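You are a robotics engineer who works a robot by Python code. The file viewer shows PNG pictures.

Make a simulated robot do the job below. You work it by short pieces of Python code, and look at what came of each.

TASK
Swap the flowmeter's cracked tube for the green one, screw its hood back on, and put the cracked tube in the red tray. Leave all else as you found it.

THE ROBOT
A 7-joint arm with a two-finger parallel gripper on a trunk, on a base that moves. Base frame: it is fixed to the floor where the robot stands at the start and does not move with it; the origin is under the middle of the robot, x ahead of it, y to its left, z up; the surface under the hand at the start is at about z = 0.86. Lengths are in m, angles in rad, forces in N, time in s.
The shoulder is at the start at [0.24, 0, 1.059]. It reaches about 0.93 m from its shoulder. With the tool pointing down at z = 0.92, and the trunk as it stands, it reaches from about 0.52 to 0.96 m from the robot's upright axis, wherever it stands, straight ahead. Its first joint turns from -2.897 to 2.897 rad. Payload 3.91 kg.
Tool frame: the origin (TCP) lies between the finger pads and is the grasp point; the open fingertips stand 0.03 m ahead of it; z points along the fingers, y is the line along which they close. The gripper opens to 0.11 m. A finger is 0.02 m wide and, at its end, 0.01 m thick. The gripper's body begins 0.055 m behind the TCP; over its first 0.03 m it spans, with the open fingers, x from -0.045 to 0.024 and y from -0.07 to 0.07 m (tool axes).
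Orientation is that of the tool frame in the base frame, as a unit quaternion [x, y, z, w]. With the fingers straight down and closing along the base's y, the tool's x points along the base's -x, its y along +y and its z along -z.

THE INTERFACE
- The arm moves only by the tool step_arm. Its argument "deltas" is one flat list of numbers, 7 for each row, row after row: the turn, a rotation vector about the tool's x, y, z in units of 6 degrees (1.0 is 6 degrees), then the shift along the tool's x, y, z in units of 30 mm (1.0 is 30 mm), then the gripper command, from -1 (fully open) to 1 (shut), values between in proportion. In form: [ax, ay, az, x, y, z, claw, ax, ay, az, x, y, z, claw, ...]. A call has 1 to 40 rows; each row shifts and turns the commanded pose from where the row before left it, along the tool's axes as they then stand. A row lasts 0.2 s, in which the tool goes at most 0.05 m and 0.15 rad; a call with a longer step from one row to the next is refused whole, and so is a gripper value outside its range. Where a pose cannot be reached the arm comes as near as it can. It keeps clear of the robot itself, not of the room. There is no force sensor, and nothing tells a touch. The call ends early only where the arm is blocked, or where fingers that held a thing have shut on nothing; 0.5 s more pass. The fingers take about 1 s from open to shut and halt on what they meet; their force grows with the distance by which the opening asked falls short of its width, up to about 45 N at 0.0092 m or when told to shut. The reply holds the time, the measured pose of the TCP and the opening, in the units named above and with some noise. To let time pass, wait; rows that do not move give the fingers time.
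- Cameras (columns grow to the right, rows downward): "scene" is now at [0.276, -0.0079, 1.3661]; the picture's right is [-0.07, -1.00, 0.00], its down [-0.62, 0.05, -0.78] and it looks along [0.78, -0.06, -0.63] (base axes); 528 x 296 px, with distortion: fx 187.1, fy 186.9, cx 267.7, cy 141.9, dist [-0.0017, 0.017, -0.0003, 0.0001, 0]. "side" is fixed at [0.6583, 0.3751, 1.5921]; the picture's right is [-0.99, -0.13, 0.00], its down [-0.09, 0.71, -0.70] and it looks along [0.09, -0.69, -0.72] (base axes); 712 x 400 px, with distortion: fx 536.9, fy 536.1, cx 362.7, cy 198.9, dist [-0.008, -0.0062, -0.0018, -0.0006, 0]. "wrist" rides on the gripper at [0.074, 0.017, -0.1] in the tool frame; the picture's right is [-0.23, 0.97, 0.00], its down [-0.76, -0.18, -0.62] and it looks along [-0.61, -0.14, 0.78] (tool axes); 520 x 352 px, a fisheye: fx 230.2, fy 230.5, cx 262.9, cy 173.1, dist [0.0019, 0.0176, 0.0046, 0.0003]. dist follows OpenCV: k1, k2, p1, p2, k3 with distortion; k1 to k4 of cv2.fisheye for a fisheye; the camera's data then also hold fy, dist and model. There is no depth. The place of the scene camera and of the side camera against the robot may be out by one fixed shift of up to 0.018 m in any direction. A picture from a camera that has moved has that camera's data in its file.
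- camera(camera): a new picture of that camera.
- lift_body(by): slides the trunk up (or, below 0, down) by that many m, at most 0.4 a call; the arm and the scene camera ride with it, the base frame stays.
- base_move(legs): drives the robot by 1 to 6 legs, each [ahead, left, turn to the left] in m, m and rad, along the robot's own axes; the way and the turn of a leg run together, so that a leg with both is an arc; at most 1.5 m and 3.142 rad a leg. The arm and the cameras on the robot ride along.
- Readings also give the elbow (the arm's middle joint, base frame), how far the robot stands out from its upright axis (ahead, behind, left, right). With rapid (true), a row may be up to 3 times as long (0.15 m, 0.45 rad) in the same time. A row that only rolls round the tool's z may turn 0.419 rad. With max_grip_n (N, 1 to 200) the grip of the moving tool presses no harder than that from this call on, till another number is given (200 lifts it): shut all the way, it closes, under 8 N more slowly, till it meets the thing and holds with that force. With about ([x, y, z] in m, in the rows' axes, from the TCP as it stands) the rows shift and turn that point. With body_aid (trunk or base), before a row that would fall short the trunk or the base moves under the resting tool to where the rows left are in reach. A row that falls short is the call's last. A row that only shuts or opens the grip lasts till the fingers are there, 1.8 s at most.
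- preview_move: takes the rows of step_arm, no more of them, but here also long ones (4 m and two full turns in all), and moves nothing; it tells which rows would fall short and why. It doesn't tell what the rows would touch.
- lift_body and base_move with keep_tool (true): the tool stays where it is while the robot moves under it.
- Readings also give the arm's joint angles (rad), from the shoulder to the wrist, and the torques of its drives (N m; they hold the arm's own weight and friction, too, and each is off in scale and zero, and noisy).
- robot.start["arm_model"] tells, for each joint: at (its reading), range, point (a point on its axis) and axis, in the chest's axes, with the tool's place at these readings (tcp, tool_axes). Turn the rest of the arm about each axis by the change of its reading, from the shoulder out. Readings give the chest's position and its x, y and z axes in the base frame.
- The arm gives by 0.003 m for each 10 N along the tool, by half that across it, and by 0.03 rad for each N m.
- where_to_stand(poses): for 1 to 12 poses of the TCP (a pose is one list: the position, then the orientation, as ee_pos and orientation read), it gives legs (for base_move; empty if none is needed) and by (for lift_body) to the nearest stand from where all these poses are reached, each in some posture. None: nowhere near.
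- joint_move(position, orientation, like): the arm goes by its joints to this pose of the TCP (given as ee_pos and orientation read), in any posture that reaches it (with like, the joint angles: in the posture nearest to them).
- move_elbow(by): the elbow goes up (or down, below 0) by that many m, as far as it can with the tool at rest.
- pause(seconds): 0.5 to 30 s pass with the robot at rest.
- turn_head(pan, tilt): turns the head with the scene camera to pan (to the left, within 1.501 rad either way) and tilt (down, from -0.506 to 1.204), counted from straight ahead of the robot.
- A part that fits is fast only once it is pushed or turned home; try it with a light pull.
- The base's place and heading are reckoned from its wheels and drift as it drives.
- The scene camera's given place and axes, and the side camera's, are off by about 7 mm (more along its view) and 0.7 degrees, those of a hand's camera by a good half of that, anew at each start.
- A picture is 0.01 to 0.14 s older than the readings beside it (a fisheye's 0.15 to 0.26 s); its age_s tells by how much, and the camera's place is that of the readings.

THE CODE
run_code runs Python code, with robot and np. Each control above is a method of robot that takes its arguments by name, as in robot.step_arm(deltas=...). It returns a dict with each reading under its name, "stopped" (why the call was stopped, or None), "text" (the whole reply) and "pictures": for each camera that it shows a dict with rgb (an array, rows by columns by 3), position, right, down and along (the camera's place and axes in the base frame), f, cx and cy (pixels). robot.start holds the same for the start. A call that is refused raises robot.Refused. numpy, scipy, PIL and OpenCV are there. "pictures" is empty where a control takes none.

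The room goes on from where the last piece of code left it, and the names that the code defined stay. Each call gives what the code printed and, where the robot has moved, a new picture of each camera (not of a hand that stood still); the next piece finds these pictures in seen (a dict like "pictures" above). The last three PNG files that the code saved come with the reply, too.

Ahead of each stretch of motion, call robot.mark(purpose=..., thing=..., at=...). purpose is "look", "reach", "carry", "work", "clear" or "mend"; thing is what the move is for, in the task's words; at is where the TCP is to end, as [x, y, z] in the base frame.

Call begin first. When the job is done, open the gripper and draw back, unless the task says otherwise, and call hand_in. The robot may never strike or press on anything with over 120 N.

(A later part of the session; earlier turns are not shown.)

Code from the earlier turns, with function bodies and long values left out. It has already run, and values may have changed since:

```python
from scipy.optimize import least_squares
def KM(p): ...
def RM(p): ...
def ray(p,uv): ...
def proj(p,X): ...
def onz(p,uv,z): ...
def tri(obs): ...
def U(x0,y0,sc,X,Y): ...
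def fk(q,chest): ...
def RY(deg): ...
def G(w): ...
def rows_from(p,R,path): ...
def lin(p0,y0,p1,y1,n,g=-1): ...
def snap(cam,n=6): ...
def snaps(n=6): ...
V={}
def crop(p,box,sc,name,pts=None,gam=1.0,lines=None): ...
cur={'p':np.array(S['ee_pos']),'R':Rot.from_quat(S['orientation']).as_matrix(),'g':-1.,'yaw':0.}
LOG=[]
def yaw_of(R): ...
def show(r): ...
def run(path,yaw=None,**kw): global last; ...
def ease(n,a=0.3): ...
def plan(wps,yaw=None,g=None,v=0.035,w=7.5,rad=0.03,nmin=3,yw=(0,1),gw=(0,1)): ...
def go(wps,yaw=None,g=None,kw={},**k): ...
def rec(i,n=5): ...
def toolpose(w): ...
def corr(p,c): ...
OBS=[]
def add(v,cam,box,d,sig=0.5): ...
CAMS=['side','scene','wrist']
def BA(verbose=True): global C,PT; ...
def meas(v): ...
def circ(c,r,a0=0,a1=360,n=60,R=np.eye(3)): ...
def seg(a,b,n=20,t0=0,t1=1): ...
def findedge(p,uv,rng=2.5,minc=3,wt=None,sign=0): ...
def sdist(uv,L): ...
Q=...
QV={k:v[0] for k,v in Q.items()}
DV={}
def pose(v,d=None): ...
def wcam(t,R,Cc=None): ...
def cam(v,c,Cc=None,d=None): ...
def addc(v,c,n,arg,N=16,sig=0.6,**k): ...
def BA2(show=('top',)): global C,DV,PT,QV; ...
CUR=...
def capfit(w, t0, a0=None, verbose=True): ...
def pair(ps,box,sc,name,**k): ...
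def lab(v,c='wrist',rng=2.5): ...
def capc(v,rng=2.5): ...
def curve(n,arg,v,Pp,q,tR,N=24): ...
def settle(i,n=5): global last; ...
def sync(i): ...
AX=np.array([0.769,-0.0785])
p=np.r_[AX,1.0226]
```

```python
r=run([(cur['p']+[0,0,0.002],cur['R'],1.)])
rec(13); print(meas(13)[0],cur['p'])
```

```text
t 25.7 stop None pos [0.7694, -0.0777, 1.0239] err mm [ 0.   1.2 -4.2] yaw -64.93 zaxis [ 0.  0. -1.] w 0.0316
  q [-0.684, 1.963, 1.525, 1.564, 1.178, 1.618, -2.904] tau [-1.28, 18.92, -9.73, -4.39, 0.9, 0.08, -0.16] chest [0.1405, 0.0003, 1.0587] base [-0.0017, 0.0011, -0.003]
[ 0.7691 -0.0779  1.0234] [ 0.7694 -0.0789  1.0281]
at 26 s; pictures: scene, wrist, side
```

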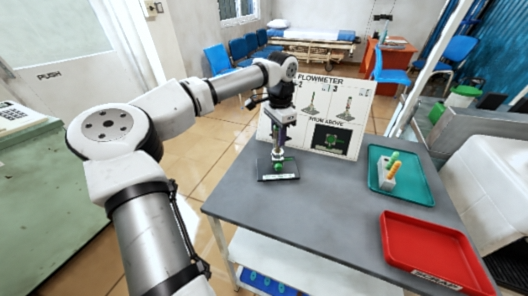

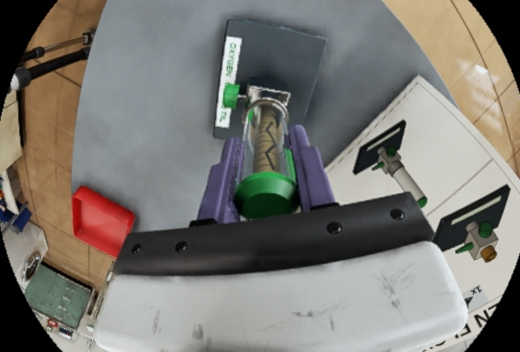

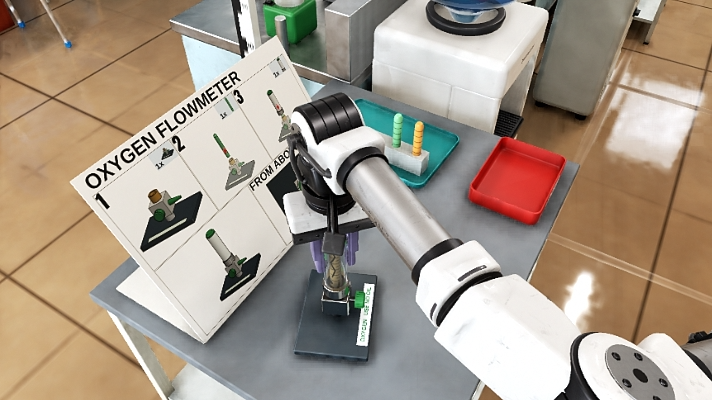

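```python
p=np.array([0.7693,-0.0784,1.0243])
robot.mark(purpose='work',thing="flowmeter's hood",at=list(p))
r=run([(p,cur['R'],1.),(p,cur['R'],G(0.046))])
r=go([p+[0,0,1e-5]],yaw=-40,w=22)
settle(14); c=capfit(V[14]['wrist'],[0,0,-0.030])
```

```text
t 26.6 stop None pos [0.7688, -0.0768, 1.0236] err mm [-0.5  1.6 -0.7] yaw -65.09 zaxis [ 0.0022  0.0034 -1.    ] w 0.0457
  q [-0.684, 1.963, 1.527, 1.562, 1.18, 1.616, -2.899] tau [1.01, 15.82, -7.37, -2.25, 0.06, 0.09, -0.08] chest [0.1403, 0.0005, 1.0589] base [-0.0017, 0.0011, -0.003]
t 30.5 stop None pos [0.7695, -0.0768, 1.0236] err mm [ 0.2  1.6 -0.7] yaw -40.24 zaxis [ 0.  0. -1.] w 0.0457
  q [-0.654, 1.765, 1.33, 1.562, 1.375, 1.808, 2.889] tau [0.5, 16.15, -7.86, -0.5, 0.08, 0.14, -0.15] chest [0.1403, 0.0005, 1.0584] base [-0.0017, 0.0011, -0.003]
t 31.0 stop None pos [0.7696, -0.0767, 1.0234] err mm [ 0.3  1.7 -0.9] yaw -39.88 zaxis [ 0.0026  0.0012 -1.    ] w 0.0457
  q [-0.654, 1.765, 1.33, 1.562, 1.375, 1.808, 2.885] tau [0.7, 17.16, -7.76, -0.61, 0.04, 0.08, -0.15] chest [0.1403, 0.0005, 1.0584] base [-0.0017, 0.0011, -0.003]
  meas [ 0.7698 -0.0769  1.0235] cmd [ 0.7693 -0.0784  1.0243]
cap in tool mm [ -0.59  -1.25 -30.33] rms 0.44
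at 31 s; pictures: scene, wrist, side
```

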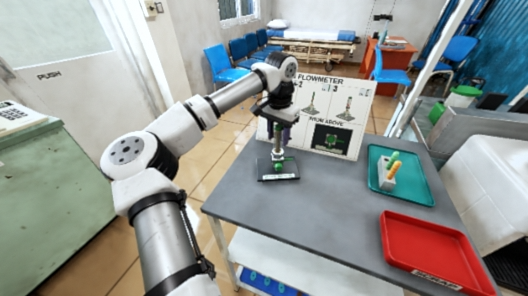

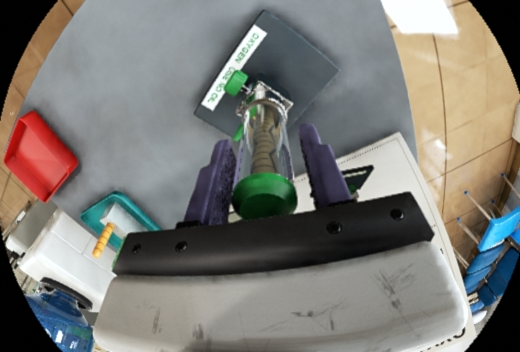

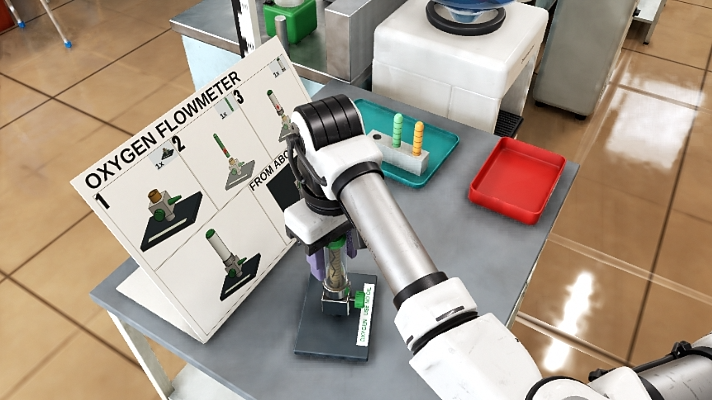

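```python
sync(14)
p=np.array([0.7693,-0.0781,1.0237])
robot.mark(purpose='work',thing="flowmeter's hood",at=list(p+[0,0,.003]))
r=run([(p,RY(-40),G(0.04)),(p,RY(-40),1.)])
rec(15); print(meas(15)[0]); capfit(V[15]['wrist'],[0,0,-0.030])
r=go([p+[0,0,0.003]],yaw=60,w=20)
rec(16); print(meas(16)[0],cur['p'])
```

```text
t 32.2 stop None pos [0.7698, -0.0769, 1.0232] err mm [ 0.5  1.2 -0.5] yaw -39.88 zaxis [ 0.  0. -1.] w 0.0323
  q [-0.654, 1.765, 1.33, 1.566, 1.374, 1.808, 2.882] tau [0.59, 16.56, -7.98, -0.77, 0.04, 0.17, -0.13] chest [0.1403, 0.0005, 1.0584] base [-0.0017, 0.0011, -0.003]
[ 0.7692 -0.0778  1.0234]
cap in tool mm [ -0.62   0.05 -30.4 ] rms 0.89
t 34.1 stop None pos [0.7699, -0.0774, 1.0236] err mm [ 0.6  0.7 -3.1] yaw 59.85 zaxis [-0.0027  0.0007 -1.    ] w 0.0323
  q [-0.675, 1.874, 1.436, 1.564, 1.265, 1.702, 1.169] tau [-1.07, 19.46, -9.53, -3.16, 0.48, 0.34, -0.16] chest [0.14, -0.0016, 1.0597] base [-0.0017, 0.0011, -0.003]
[ 0.7689 -0.0784  1.0241] [ 0.7693 -0.0781  1.0267]
at 34 s; pictures: scene, wrist, side
```

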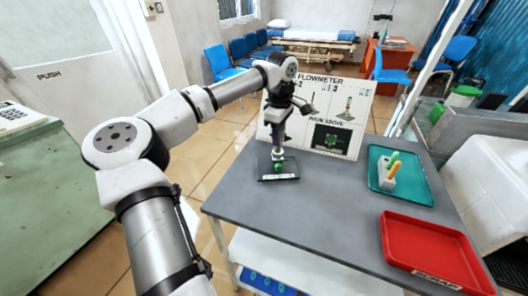

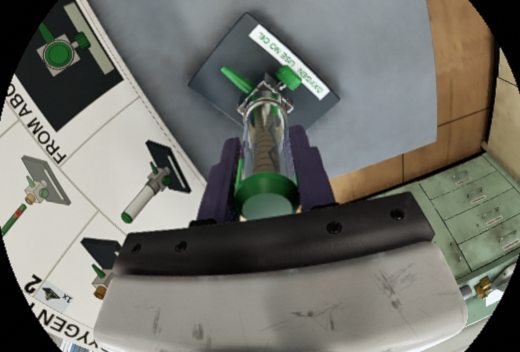

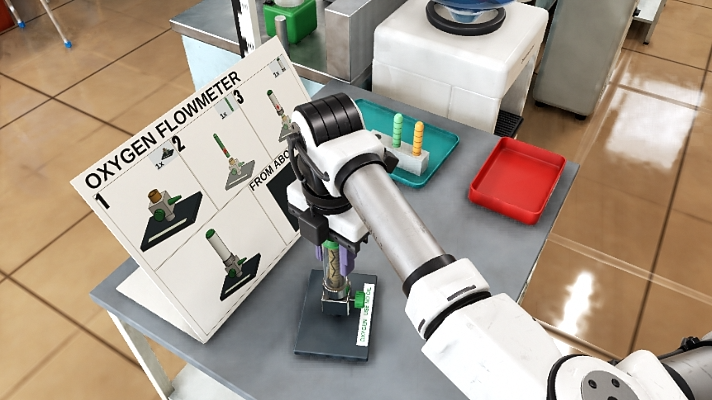

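```python
r=go([cur['p']+[0,0,0.0006]],yaw=205,w=20)
rec(17); print(meas(17)[0],cur['p'])
if cur['p'][2]-meas(17)[0][2]>0.0013:
    r=go([cur['p']+[0,0,0.0004]],yaw=295,w=20)
    rec(18); print(meas(18)[0],cur['p'])
crop(V[16]['wrist'],(0,0,220,330),4,'a.png');
```

```text
t 36.3 stop None pos [0.7702, -0.0781, 1.0246] err mm [ 0.9  0.  -2.7] yaw -155.04 zaxis [ 0.  0. -1.] w 0.0323
  q [-0.682, 1.96, 1.52, 1.562, 1.18, 1.62, -1.333] tau [0.16, 19.61, -10.16, -4.25, 0.37, -0.19, -0.1] chest [0.14, -0.0014, 1.0602] base [-0.0017, 0.0011, -0.003]
[ 0.7691 -0.0791  1.0251] [ 0.7693 -0.0781  1.0273]
t 38.2 stop None pos [0.7697, -0.0779, 1.025] err mm [ 0.4  0.2 -2.7] yaw -65.09 zaxis [ 0.  0. -1.] w 0.0321
  q [-0.686, 2.014, 1.569, 1.562, 1.127, 1.576, -2.882] tau [0.67, 19.37, -9.94, -4.58, 0.31, -0.24, -0.16] chest [0.1397, -0.0004, 1.0579] base [-0.0017, 0.0011, -0.003]
[ 0.7686 -0.0779  1.0248] [ 0.7693 -0.0781  1.0277]
at 38 s; pictures: scene, wrist, side, a.png
```

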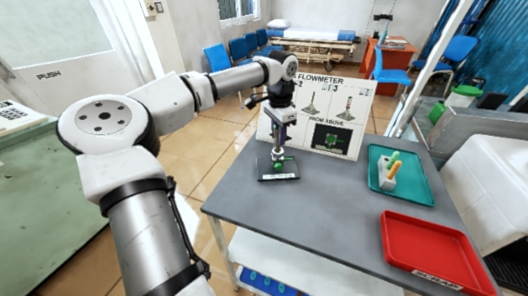

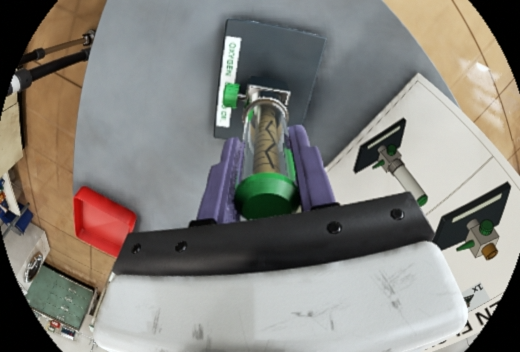

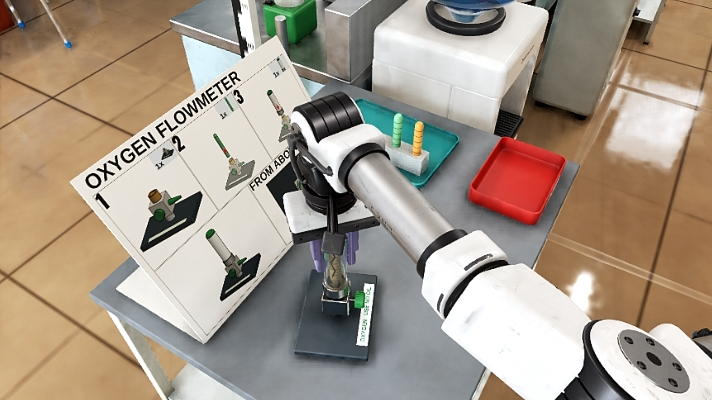

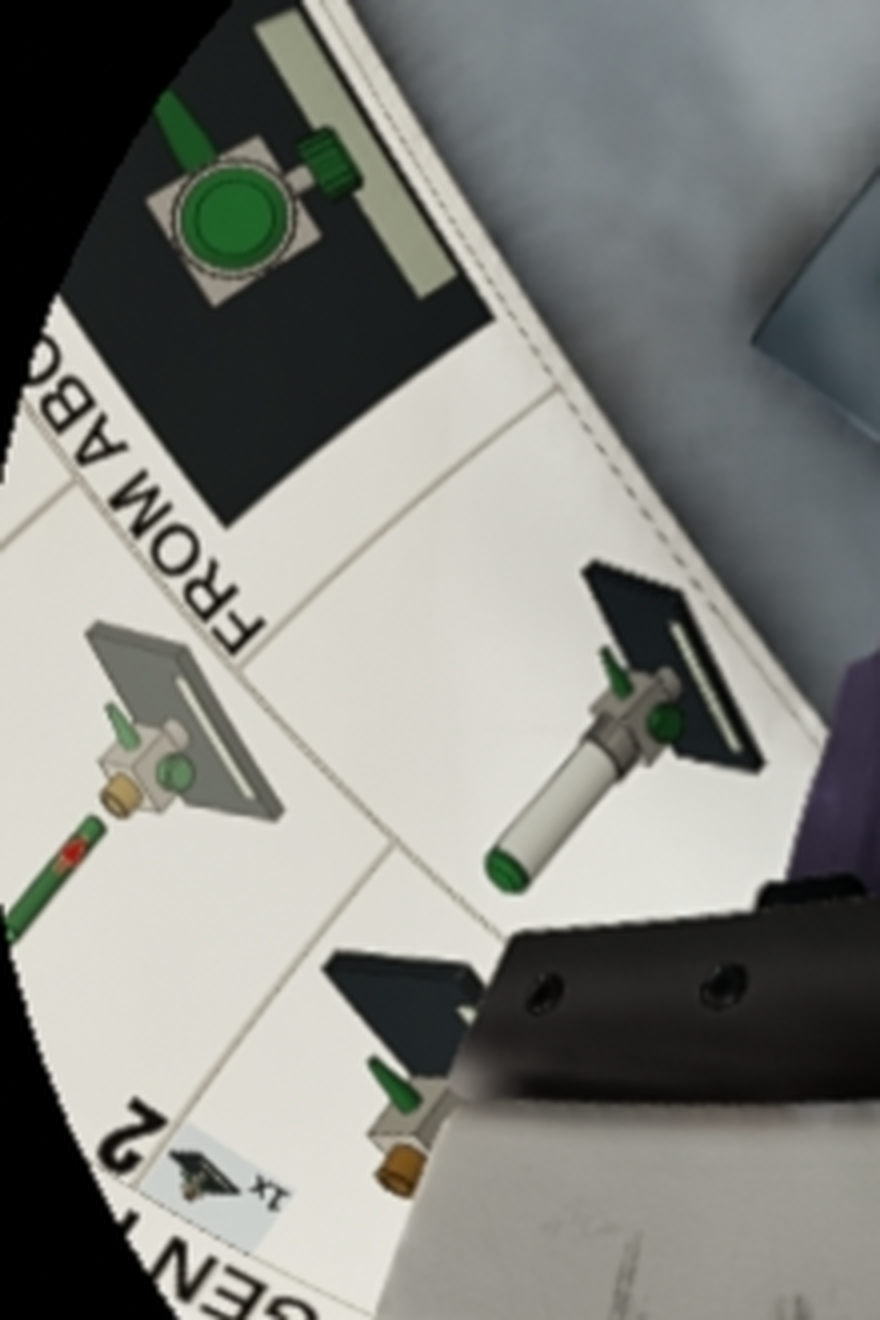

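```python
AX=np.array([0.7691,-0.0783])
def regrip(z,yaw,i,force=30):
    p=np.r_[cur['p'][:2],z]
    robot.mark(purpose='work',thing="flowmeter's hood",at=[*AX,z])
    run([(p,cur['R'],1.),(p,cur['R'],G(0.046))])
    r=go([p+[0,0,1e-5]],yaw=yaw,w=22)
    if r is None: return None
    rec(i,3); print('  meas',meas(i)[0]); sync(i)
    p=np.r_[AX,z]
    r=run([(p,RY(yaw),G(0.04)),(p,RY(yaw),1.)],max_grip_n=force)
    rec(i+1); print('  meas',meas(i+1)[0]); capfit(V[i+1]['wrist'],[0,0,-0.030])
    return r
r=regrip(1.025,-40,19)
if r:
    r=go([cur['p']+[0,0,0.003]],yaw=80,w=20)
    rec(21); print(meas(21)[0],cur['p'])
pair([V[4]['side'],V[12]['side'],V[21]['side']],(305,260,375,330),8,'a.png',gam=.8)
```

```text
t 39.0 stop None pos [0.7691, -0.0787, 1.0264] err mm [-0.2 -0.6  1.4] yaw -65.09 zaxis [ 0.  0. -1.] w 0.0461
  q [-0.684, 2.016, 1.569, 1.559, 1.126, 1.576, -2.882] tau [0.87, 15.63, -7.25, -2.48, 0.03, 0.11, -0.08] chest [0.1394, -0.0004, 1.0581] base [-0.0017, 0.0011, -0.003]
t 43.0 stop None pos [0.7683, -0.0779, 1.026] err mm [-1.   0.2  1. ] yaw -40.24 zaxis [ 0.0021  0.0056 -1.    ] w 0.0461
  q [-0.654, 1.791, 1.351, 1.56, 1.354, 1.791, 2.892] tau [0.53, 16.62, -7.95, -0.57, 0.05, 0.1, -0.21] chest [0.1393, -0.0004, 1.0583] base [-0.0017, 0.0011, -0.003]
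  meas [ 0.7685 -0.0789  1.0253]
t 43.8 stop None pos [0.768, -0.0778, 1.0259] err mm [-1.1  0.5  0.9] yaw -39.99 zaxis [ 0.0012 -0.0026 -1.    ] w 0.0324
  q [-0.66, 1.787, 1.347, 1.562, 1.351, 1.787, 2.889] tau [-0.21, 16.93, -7.59, -1.58, 0.37, 0.53, -0.05] chest [0.1393, -0.0007, 1.0583] base [-0.0017, 0.0011, -0.003]
  meas [ 0.7688 -0.0783  1.0252]
cap in tool mm [ -0.08  -0.51 -30.26] rms 0.76
t 46.0 stop None pos [0.7692, -0.0773, 1.0287] err mm [0.1 1.  0.7] yaw 80.35 zaxis [-0.0031 -0.0026 -1.    ] w 0.0324
  q [-0.681, 1.946, 1.497, 1.55, 1.192, 1.648, 0.841] tau [0.18, 15.84, -8.21, -2.02, 0.15, 0.05, -0.1] chest [0.1395, 0.0001, 1.0604] base [-0.0017, 0.0011, -0.003]
[ 0.7692 -0.0773  1.0293] [ 0.7691 -0.0783  1.028 ]
at 46 s; pictures: scene, wrist, side, a.png
```

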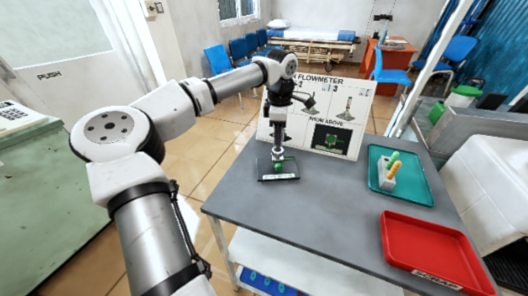

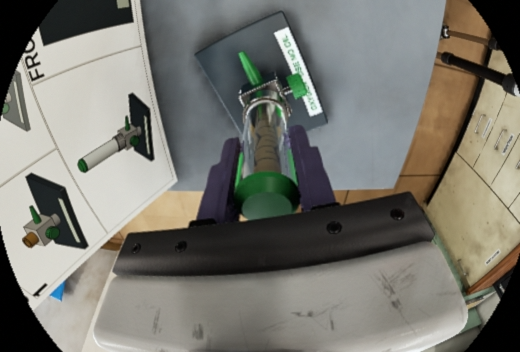

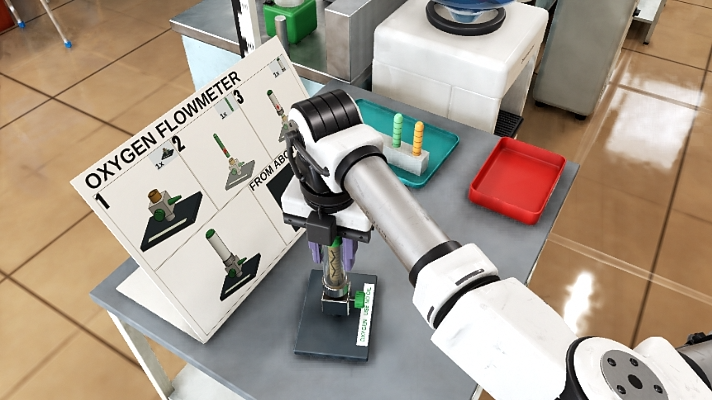

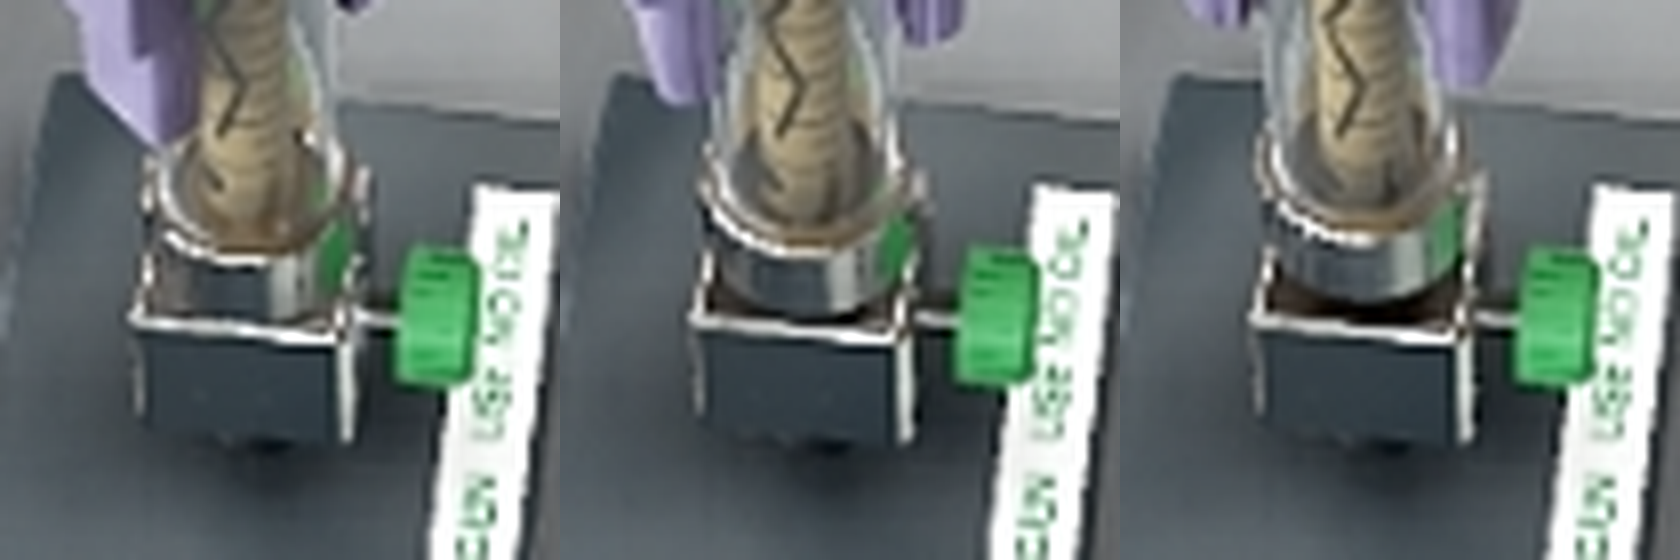

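```python
print('body corner',tri([(cam(2,'wrist'),U(160,0,6,790,617)),(cam(1,'wrist'),U(180,10,7,853,567)),(cam(7,'wrist'),U(205,50,6,514,262)),(cam(0,'side'),U(280,210,7,293,628))]))
sync(21)
robot.mark(purpose='carry',thing="flowmeter's hood",at=[*AX,1.155])
r=go([[*AX,1.035],[*AX,1.155]],v=0.03,rad=0.003)
if r:
    rec(22); print(meas(22)[0]); capfit(V[22]['wrist'],[0,0,-0.030])
    crop(V[22]['side'],(290,150,390,330),7,'a.png',gam=.8)
    crop(V[22]['scene'],(250,80,310,185),12,'b.png',gam=.8)
    crop(V[22]['wrist'],(205,10,335,230),6,'c.png',gam=.8)
```

```text
body corner (array([ 0.7882, -0.0594,  0.9273]), [array([-0.2,  0.1]), array([ 0.1, -0.2]), array([-0.2,  0. ]), array([-0.2, -0.1])])
t 47.8 stop None pos [0.7696, -0.0784, 1.1553] err mm [ 0.5 -0.1  0.3] yaw 79.70 zaxis [ 0.0038 -0.0046 -1.    ] w 0.0324
  q [-0.614, 2.091, 1.388, 1.316, 1.093, 1.847, 0.93] tau [0.76, 16.41, -6.76, -2.88, 0.01, 0.14, -0.09] chest [0.1396, -0.0, 1.0603] base [-0.0017, 0.0011, -0.003]
[ 0.7689 -0.0788  1.1553]
cap in tool mm [ -0.47  -0.16 -29.83] rms 0.59
at 48 s; pictures: scene, wrist, side, a.png, b.png, c.png
```

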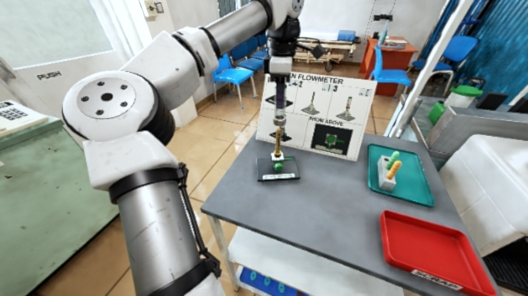

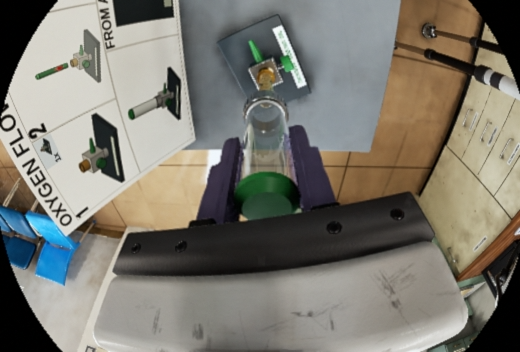

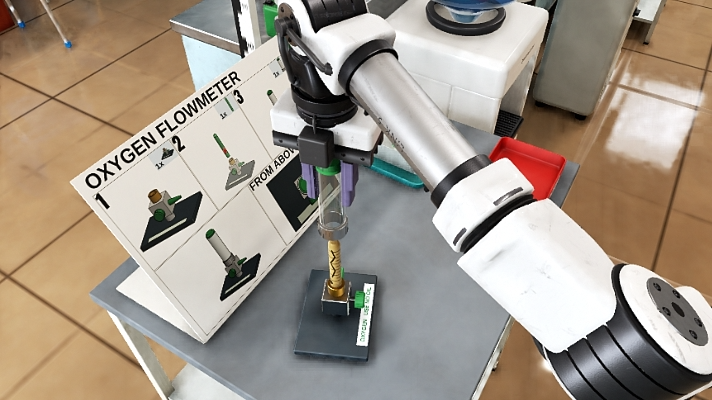

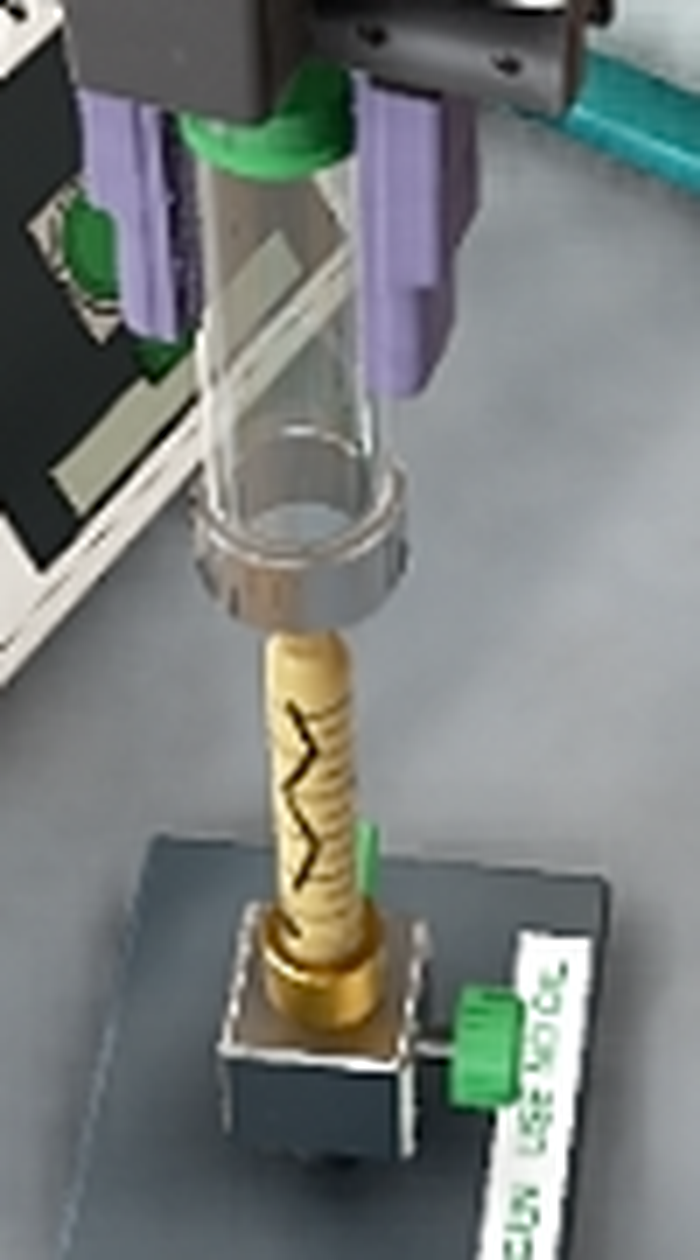

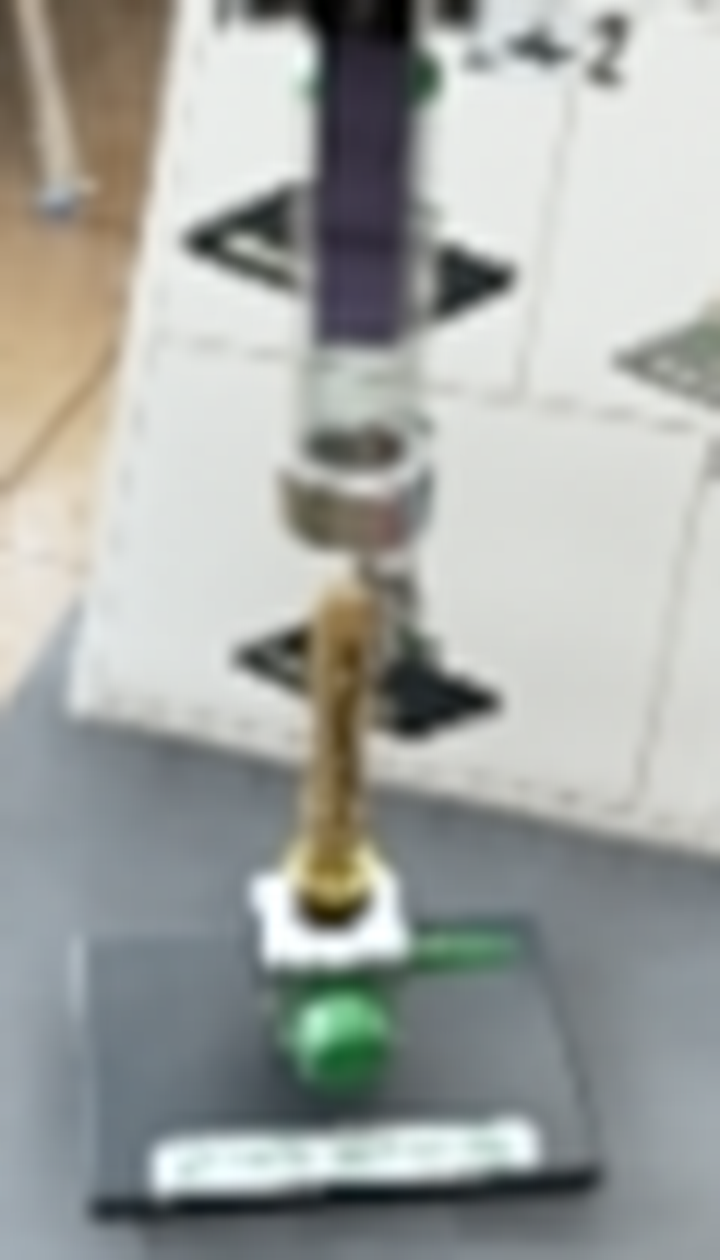

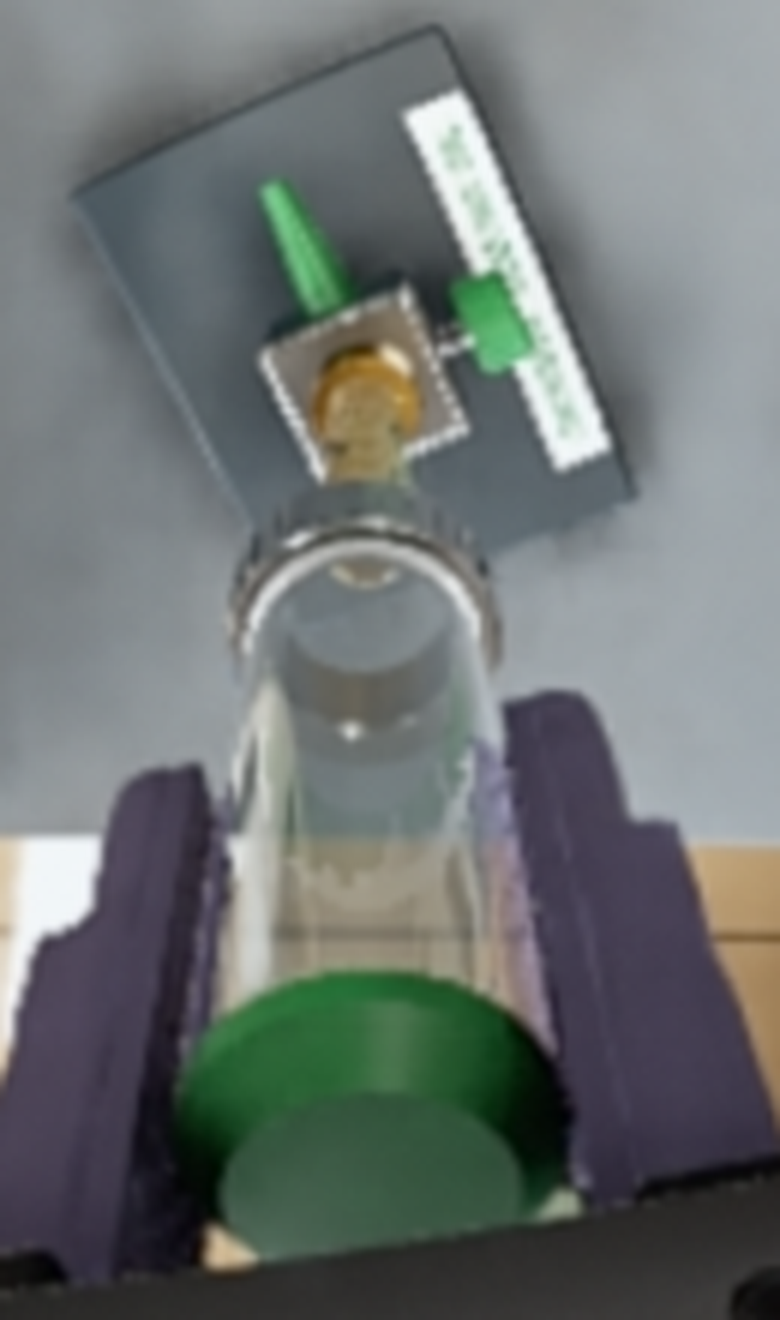

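```python
import inspect
SIG={1:[.002,.0008,.001,.002,.002,.01],2:[.0005,.0005,.001,.0012,.0012,.0012],22:[.0005,.0005,.002,.002,.002,.002]}
for v in(5,6,7,8,11,16,17,18,21): SIG[v]=[.0004,.0004,.0004,.002,.002,.05 if v!=7 else .003]
def BA2(show=('top',)):
    global C,PT,QV,DV
    names=sorted({o[2] for o in OBS if o[2][0]!='F'}); vs=sorted({o[0] for o in OBS}|{o[0] for o in CUR})
    for v in {o[0] for o in OBS if o[2][0]=='F'}: Q.setdefault('w%s'%v,(0,.0003))
    qs=list(Q)
    for n in names:
        if n not in PT:
            ob=[(cam(o[0],o[1]),o[3]) for o in OBS if o[2]==n]; PT[n]=tri(ob)[0] if len(ob)>1 else onz(*ob[0],0.86)
    x0=np.r_[np.ravel([C[c] for c in CAMS]),np.ravel([PT[n] for n in names]),np.ravel([DV.get(v,np.zeros(6)) for v in vs]),[QV.get(k,Q[k][0]) for k in qs]]
    i1=18+3*len(names); i2=i1+6*len(vs)
    def res(x,out=False):
        Cc={c:x[6*i:6*i+6] for i,c in enumerate(CAMS)}; Pp=dict(zip(names,x[18:i1].reshape(-1,3))); D=dict(zip(vs,x[i1:i2].reshape(-1,6))); q=dict(zip(qs,x[i2:])); r=[]
        TR={v:pose(v,D[v]) for v in vs}; cache={}
        def gc(v,c):
            if (v,c) not in cache: cache[v,c]=cam(v,c,Cc,D[v])
            return cache[v,c]
        grp={}
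        for v,c,n,uv,s in OBS:
            if n[0]=='F':
                t,R=TR[v]; sg=lambda ch:1 if ch=='+' else -1
                X=t+R@np.array([(q['fa']-.0002)*sg(n[2]),sg(n[1])*(V[v]['r']['grip_width']/2+q['fy']+q['w%s'%v]),q['fz']])
            else: X=Pp[n]
            grp.setdefault((v,c),[]).append((X,uv,s,n))
        for (v,c),l in grp.items():
            e=np.atleast_2d(proj(gc(v,c),[a[0] for a in l]))-np.array([a[1] for a in l]); r+=list((e/np.array([a[2] for a in l])[:,None]).ravel())
            if out:
                for a,ee in zip(l,e):
                    if np.abs(ee).max()>1.0: print(v,c,a[3],ee.round(1))
        for v,c,n,arg,uv,s in CUR:
            e=sdist(uv,proj(gc(v,c),curve(n,arg,v,Pp,q,TR[v],30))); r+=list(e/s)
            if out and abs(e.mean())>.35: print(v,c,n,len(e),'mean %.2f sd %.2f'%(e.mean(),e.std()))
        for c,(sp,sr) in zip(CAMS,[(.012,.012),(.012,.012),(.004,.007)]): r+=list(Cc[c][:3]/sp)+list(Cc[c][3:]/sr)
        for v in vs: r+=list(D[v]/np.array(SIG.get(v,[.0004]*3+[.0012]*3)))
        for n in names:
            if n[0]=='T': r.append((Pp[n][2]-q['zt'])/.0003)
            if n[0] in'PL': r.append((Pp[n][2]-q['zp'])/(.0003 if n[0]=='L' else .0007))
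            if n[0]=='B': r.append((Pp[n][2]-q['zb'])/.0003)
        r.append((Pp['Kbl'][2]-Pp['Kbr'][2])/.0005); r.append((Pp['Ktl'][2]-Pp['Ktr'][2])/.0005); r.append((Pp['Sbl'][2]-Pp['Sbr'][2])/.001); r.append((Pp['Stl'][2]-Pp['Str'][2])/.001)
        r+=[(q[k]-Q[k][0])/Q[k][1] for k in qs]
        if out: return Cc,Pp,q,D
        return np.array(r)
    s=least_squares(res,x0,loss='soft_l1',x_scale=0.001,max_nfev=10); C,Pn,QV,DV=res(s.x,True); PT.update(Pn)
    sg=np.sqrt(np.diag(np.linalg.pinv(s.jac.T@s.jac)))
    print(C,'cost',s.cost,'\nsig wrist',sg[12:18],'\n',{k:round(float(v),4) for k,v in QV.items() if k[0]!='w'})
    for v in vs: print('dv',v,(DV[v]*1e3).round(1),pose(v)[0])
    for i,n in enumerate(names):
        if n in show: print(n,PT[n],sg[18+3*i:21+3*i])
Q['zb']=(.927,.02)
for k in [k for k in Q if k[0]=='w']: del Q[k]
CUR=[c for c in CUR if c[0] not in(8,5)]; DV.pop(8,None); Q.pop('h8'); Q.pop('h5'); Q['h6']=(.0008,.0001); Q['h7']=(.0014,.0001)
add(22,'wrist',(205,10,6),{'Lnl':(612,447),'Lfl':(561,472),'Lnr':(459,89),'Lfr':(402,113),'Pnl':(638,495),'Pnr':(440,27),'Pfr':(72,193),'noz':(272,186),'Bnr':(409,288),'Bfr':(261,353),'Bnl':(468,429)})
add(22,'side',(290,150,7),{'Bfl':(221,1049),'Bnl':(410,1068),'Bnr':(426,921),'Bfr':(256,906),'noz':(367,825)})
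add(2,'wrist',(160,0,6),{'Bfl':(790,617),'Bnl':(590,480),'Bnr':(449,668)}); add(1,'wrist',(180,10,7),{'Bfl':(853,567),'Bnl':(690,445),'Bnr':(565,600)}); add(7,'wrist',(205,50,6),{'Bfl':(514,262),'Bnl':(262,208)})
add(16,'wrist',(0,0,4),{'Kbl':(497,319),'Ktl':(226,528),'Pfr':(752,342)},.6)
BA2(('top','gtop','otop','hole','Pnl','Pnr','Pfl','Pfr','Bfl','Bfr','Bnl','Bnr','Sbl','Sbr','Tnl','Tnr','Tfl'))
print('body centre',np.mean([PT[k] for k in('Bfl','Bfr','Bnl','Bnr')],0),'plate',np.mean([PT[k] for k in('Pfl','Pfr','Pnl','Pnr')],0))
t,R=pose(22); s_=cam(22,'side'); ax=PT['top'][:2]
L=[proj(s_,circ(t+R@[-.0004,0,z],.018)) for z in(.093,.077)]+[proj(s_,circ([*ax,z],.012)) for z in(.927,.945)]+[proj(s_,circ([*ax,1.035],.008))]
crop(V[22]['side'],(305,200,365,315),12,'a.png',gam=.8,lines=L)
s_=cam(22,'scene')
L=[proj(s_,circ(t+R@[-.0004,0,z],.018)) for z in(.093,.077)]+[proj(s_,circ([*ax,z],.012)) for z in(.927,.945)]+[proj(s_,circ([*ax,1.035],.008))]
crop(V[22]['scene'],(260,105,300,175),18,'b.png',gam=.8,lines=L);
```

```text
0 side Pfl [ 0.2 -1.2]
1 scene Lfl [0. 1.]
1 scene F+- [1.  0.3]
0 scene F-- [ 0.2 -1.4]
0 wrist F+- [-0.3 -1.2]
6 wrist Lnr [-0.1  1.6]
6 wrist Pfr [ 2.9 -0.6]
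6 wrist Pfl [-2.1 -5.4]
6 wrist Pnr [-0.2  2.4]
6 wrist noz [2.2 0.1]
7 wrist Pfl [-1.1 -0.2]
22 wrist Pnl [-0.5  1.2]
22 wrist Pfr [0.1 1.4]
22 side Bnl [-1.1 -0. ]
16 wrist Kbl [-0.6 -7.5]
16 wrist Ktl [ -4.6 -10.3]
16 wrist Pfr [ 0.3 -2. ]
0 wrist far 11 mean 0.49 sd 0.87
7 wrist line 3 mean 0.36 sd 0.09
3 wrist caplow 16 mean 0.42 sd 1.21
{'side': array([-0.0076, -0.0072,  0.0121, -0.0061, -0.008 , -0.0072]), 'scene': array([ 0.0065, -0.0118,  0.0135,  0.0059, -0.0112, -0.012 ]), 'wrist': array([-0.0021, -0.0017, -0.0071,  0.0021,  0.0025, -0.0056])} cost 218.38906766911464 
sig wrist [0.0003 0.0006 0.0011 0.0022 0.0016 0.0013] 
 {'zt': 0.863, 'zp': 0.8722, 'rt': 0.0119, 'rc': 0.0162, 'dz': 0.0093, 'fa': 0.0096, 'fz': 0.0304, 'fy': 0.0006, 'h6': 0.0014, 'h7': 0.0014, 'zb': 0.9272}
dv 0 [ 0.1 -0.1 -0.3 -0.5  0.1 -0.3] [ 0.5354 -0.1474  1.2098]
dv 1 [-1.8 -0.6  0.9 -1.2  4.   1.9] [ 0.7459 -0.0799  1.1047]
dv 2 [-0.3  0.7  0.8  0.5  0.2  0.5] [ 0.7727 -0.0779  1.0218]
dv 3 [ 0.1 -0.2 -0.1  0.2 -0.9 -0. ] [ 0.7694 -0.0781  1.0211]
dv 4 [ 0.1 -0.1  0.   0.4 -0.3  0.6] [ 0.7691 -0.0784  1.0211]
dv 5 [  0.   -0.2  -0.2  -0.2  -0.3 -16.6] [ 0.769  -0.0783  1.0213]
dv 6 [-0.   1.   0.4 -0.7  2.  -3.5] [ 0.7684 -0.0775  1.0224]
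dv 7 [ 0.1  0.7 -0.1  1.2 -2.9 -0.3] [ 0.7691 -0.0785  1.0223]
dv 16 [-0.6 -1.4 -0.  -0.6  0.3 -1.1] [ 0.7683 -0.0798  1.0241]
dv 22 [ 0.7 -0.2 -0.4 -0.5 -1.   0.1] [ 0.7696 -0.079   1.1549]
Bfl [ 0.7882 -0.0591  0.9272] [0.0005 0.0005 0.0015]
Bfr [ 0.7883 -0.0963  0.9271] [0.0008 0.0008 0.0015]
Bnl [ 0.7503 -0.0597  0.9273] [0.0005 0.0005 0.0014]
Bnr [ 0.7512 -0.0974  0.9272] [0.0005 0.0006 0.0014]
Pfl [ 0.8211 -0.0033  0.8721] [0.0007 0.0006 0.0015]
Pfr [ 0.8255 -0.149   0.8723] [0.0008 0.0011 0.0015]
Pnl [ 0.7145 -0.0056  0.872 ] [0.0005 0.0005 0.0015]
Pnr [ 0.7176 -0.1531  0.8717] [0.0005 0.0006 0.0015]
Sbl [ 0.9591 -0.0006  0.861 ] [0.0014 0.0009 0.0023]
Sbr [ 0.7938 -0.3885  0.8612] [0.0016 0.0019 0.0024]
Tfl [ 1.1716 -0.0579  0.863 ] [0.0036 0.0031 0.0045]
Tnl [0.6223 0.1657 0.863 ] [0.0024 0.0027 0.0045]
Tnr [ 0.3462 -0.4855  0.863 ] [0.0021 0.004  0.0045]
gtop [ 0.7153 -0.45    0.9684] [0.0016 0.0031 0.0028]
hole [ 0.757  -0.4695  0.9014] [0.0019 0.0035 0.0035]
otop [ 0.6742 -0.433   0.9673] [0.0012 0.002  0.0021]
top [ 0.7689 -0.0779  1.0519] [0.0003 0.0004 0.001 ]
body centre [ 0.7695 -0.0781  0.9272] plate [ 0.7697 -0.0777  0.872 ]
at 48 s; pictures: a.png, b.png
```

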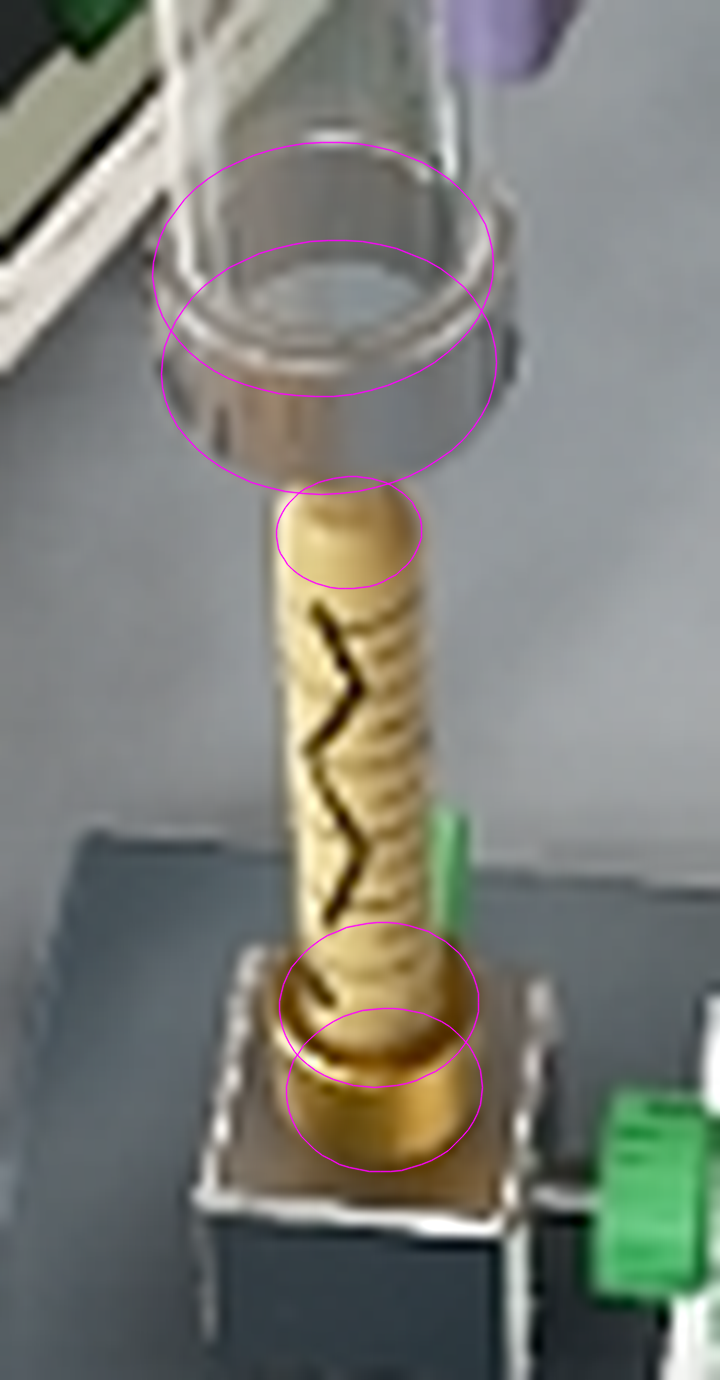

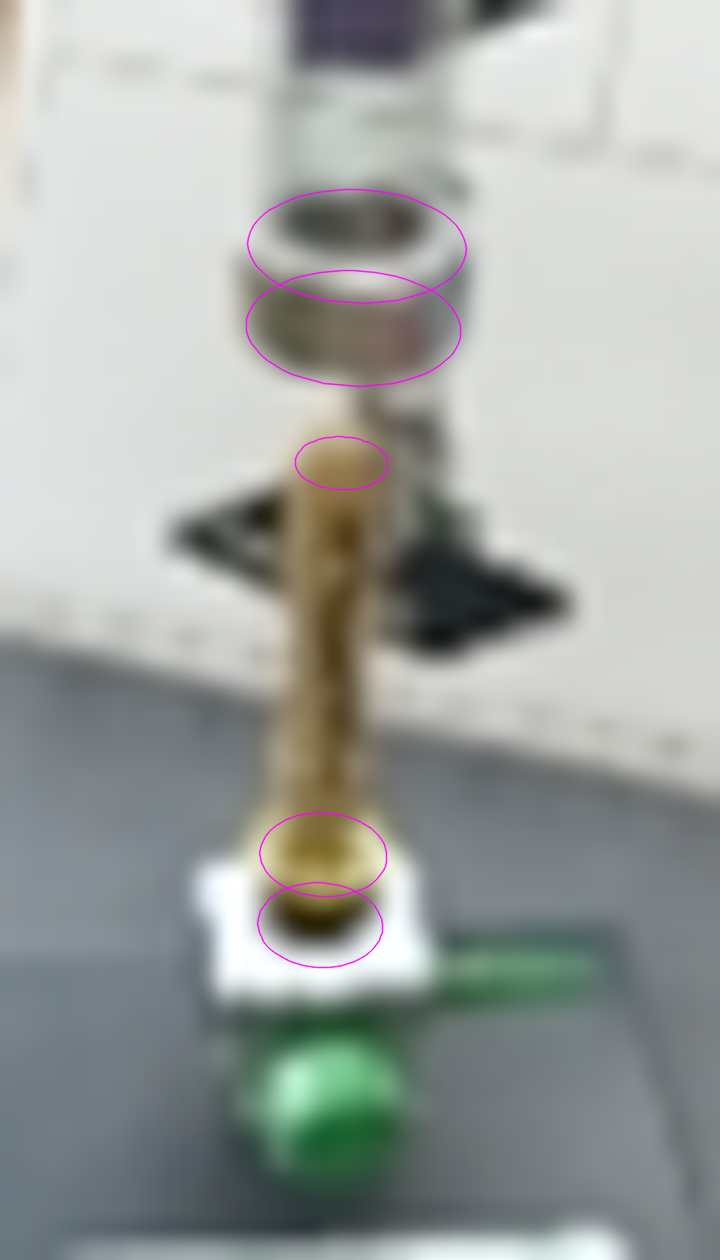

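```python
sync(22)
HS=np.array([0.645,-0.03])
robot.mark(purpose='carry',thing="flowmeter's hood",at=[*HS,0.953])
path,yw=plan([[*HS,1.15],[*HS,0.960]],v=0.035,rad=0.07)
path+=[(np.r_[HS,z],path[-1][1],1.) for z in(0.9565,0.953)]
print(robot.preview_move(deltas=rows_from(cur['p'],cur['R'],path))['text'])
print(np.array([p[0] for p in path]))
r=run(path,yw)
rec(23); print(meas(23)[0]); capfit(V[23]['wrist'],[0,0,-0.030])
crop(V[23]['side'],(350,250,470,390),7,'a.png',gam=.8)
crop(V[23]['wrist'],(205,60,335,230),6,'c.png',gam=.8);
```

```text
every row is in reach
[[ 0.7653 -0.0774  1.1552]
 [ 0.7465 -0.07    1.1544]
 [ 0.7178 -0.0587  1.1531]
 [ 0.6889 -0.0473  1.1495]
 [ 0.6633 -0.0372  1.1352]
 [ 0.6485 -0.0314  1.1086]
 [ 0.645  -0.03    1.0776]
 [ 0.645  -0.03    1.0462]
 [ 0.645  -0.03    1.0148]
 [ 0.645  -0.03    0.984 ]
 [ 0.645  -0.03    0.9638]
 [ 0.645  -0.03    0.96  ]
 [ 0.645  -0.03    0.9565]
 [ 0.645  -0.03    0.953 ]]
t 50.8 stop None pos [0.6447, -0.0291, 0.9517] err mm [-0.3  0.9 -1.3] yaw 80.18 zaxis [-0.0036  0.0074 -1.    ] w 0.0324
  q [-1.012, 1.81, 1.433, 2.107, 1.295, 1.573, 0.632] tau [0.73, 12.61, -7.81, -1.33, 0.06, 0.04, -0.06] chest [0.1397, 0.0001, 1.0602] base [-0.0017, 0.0011, -0.003]
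[ 0.6445 -0.0295  0.9524]
cap in tool mm [ -0.32  -0.08 -29.88] rms 0.61
at 51 s; pictures: scene, wrist, side, a.png, c.png
```

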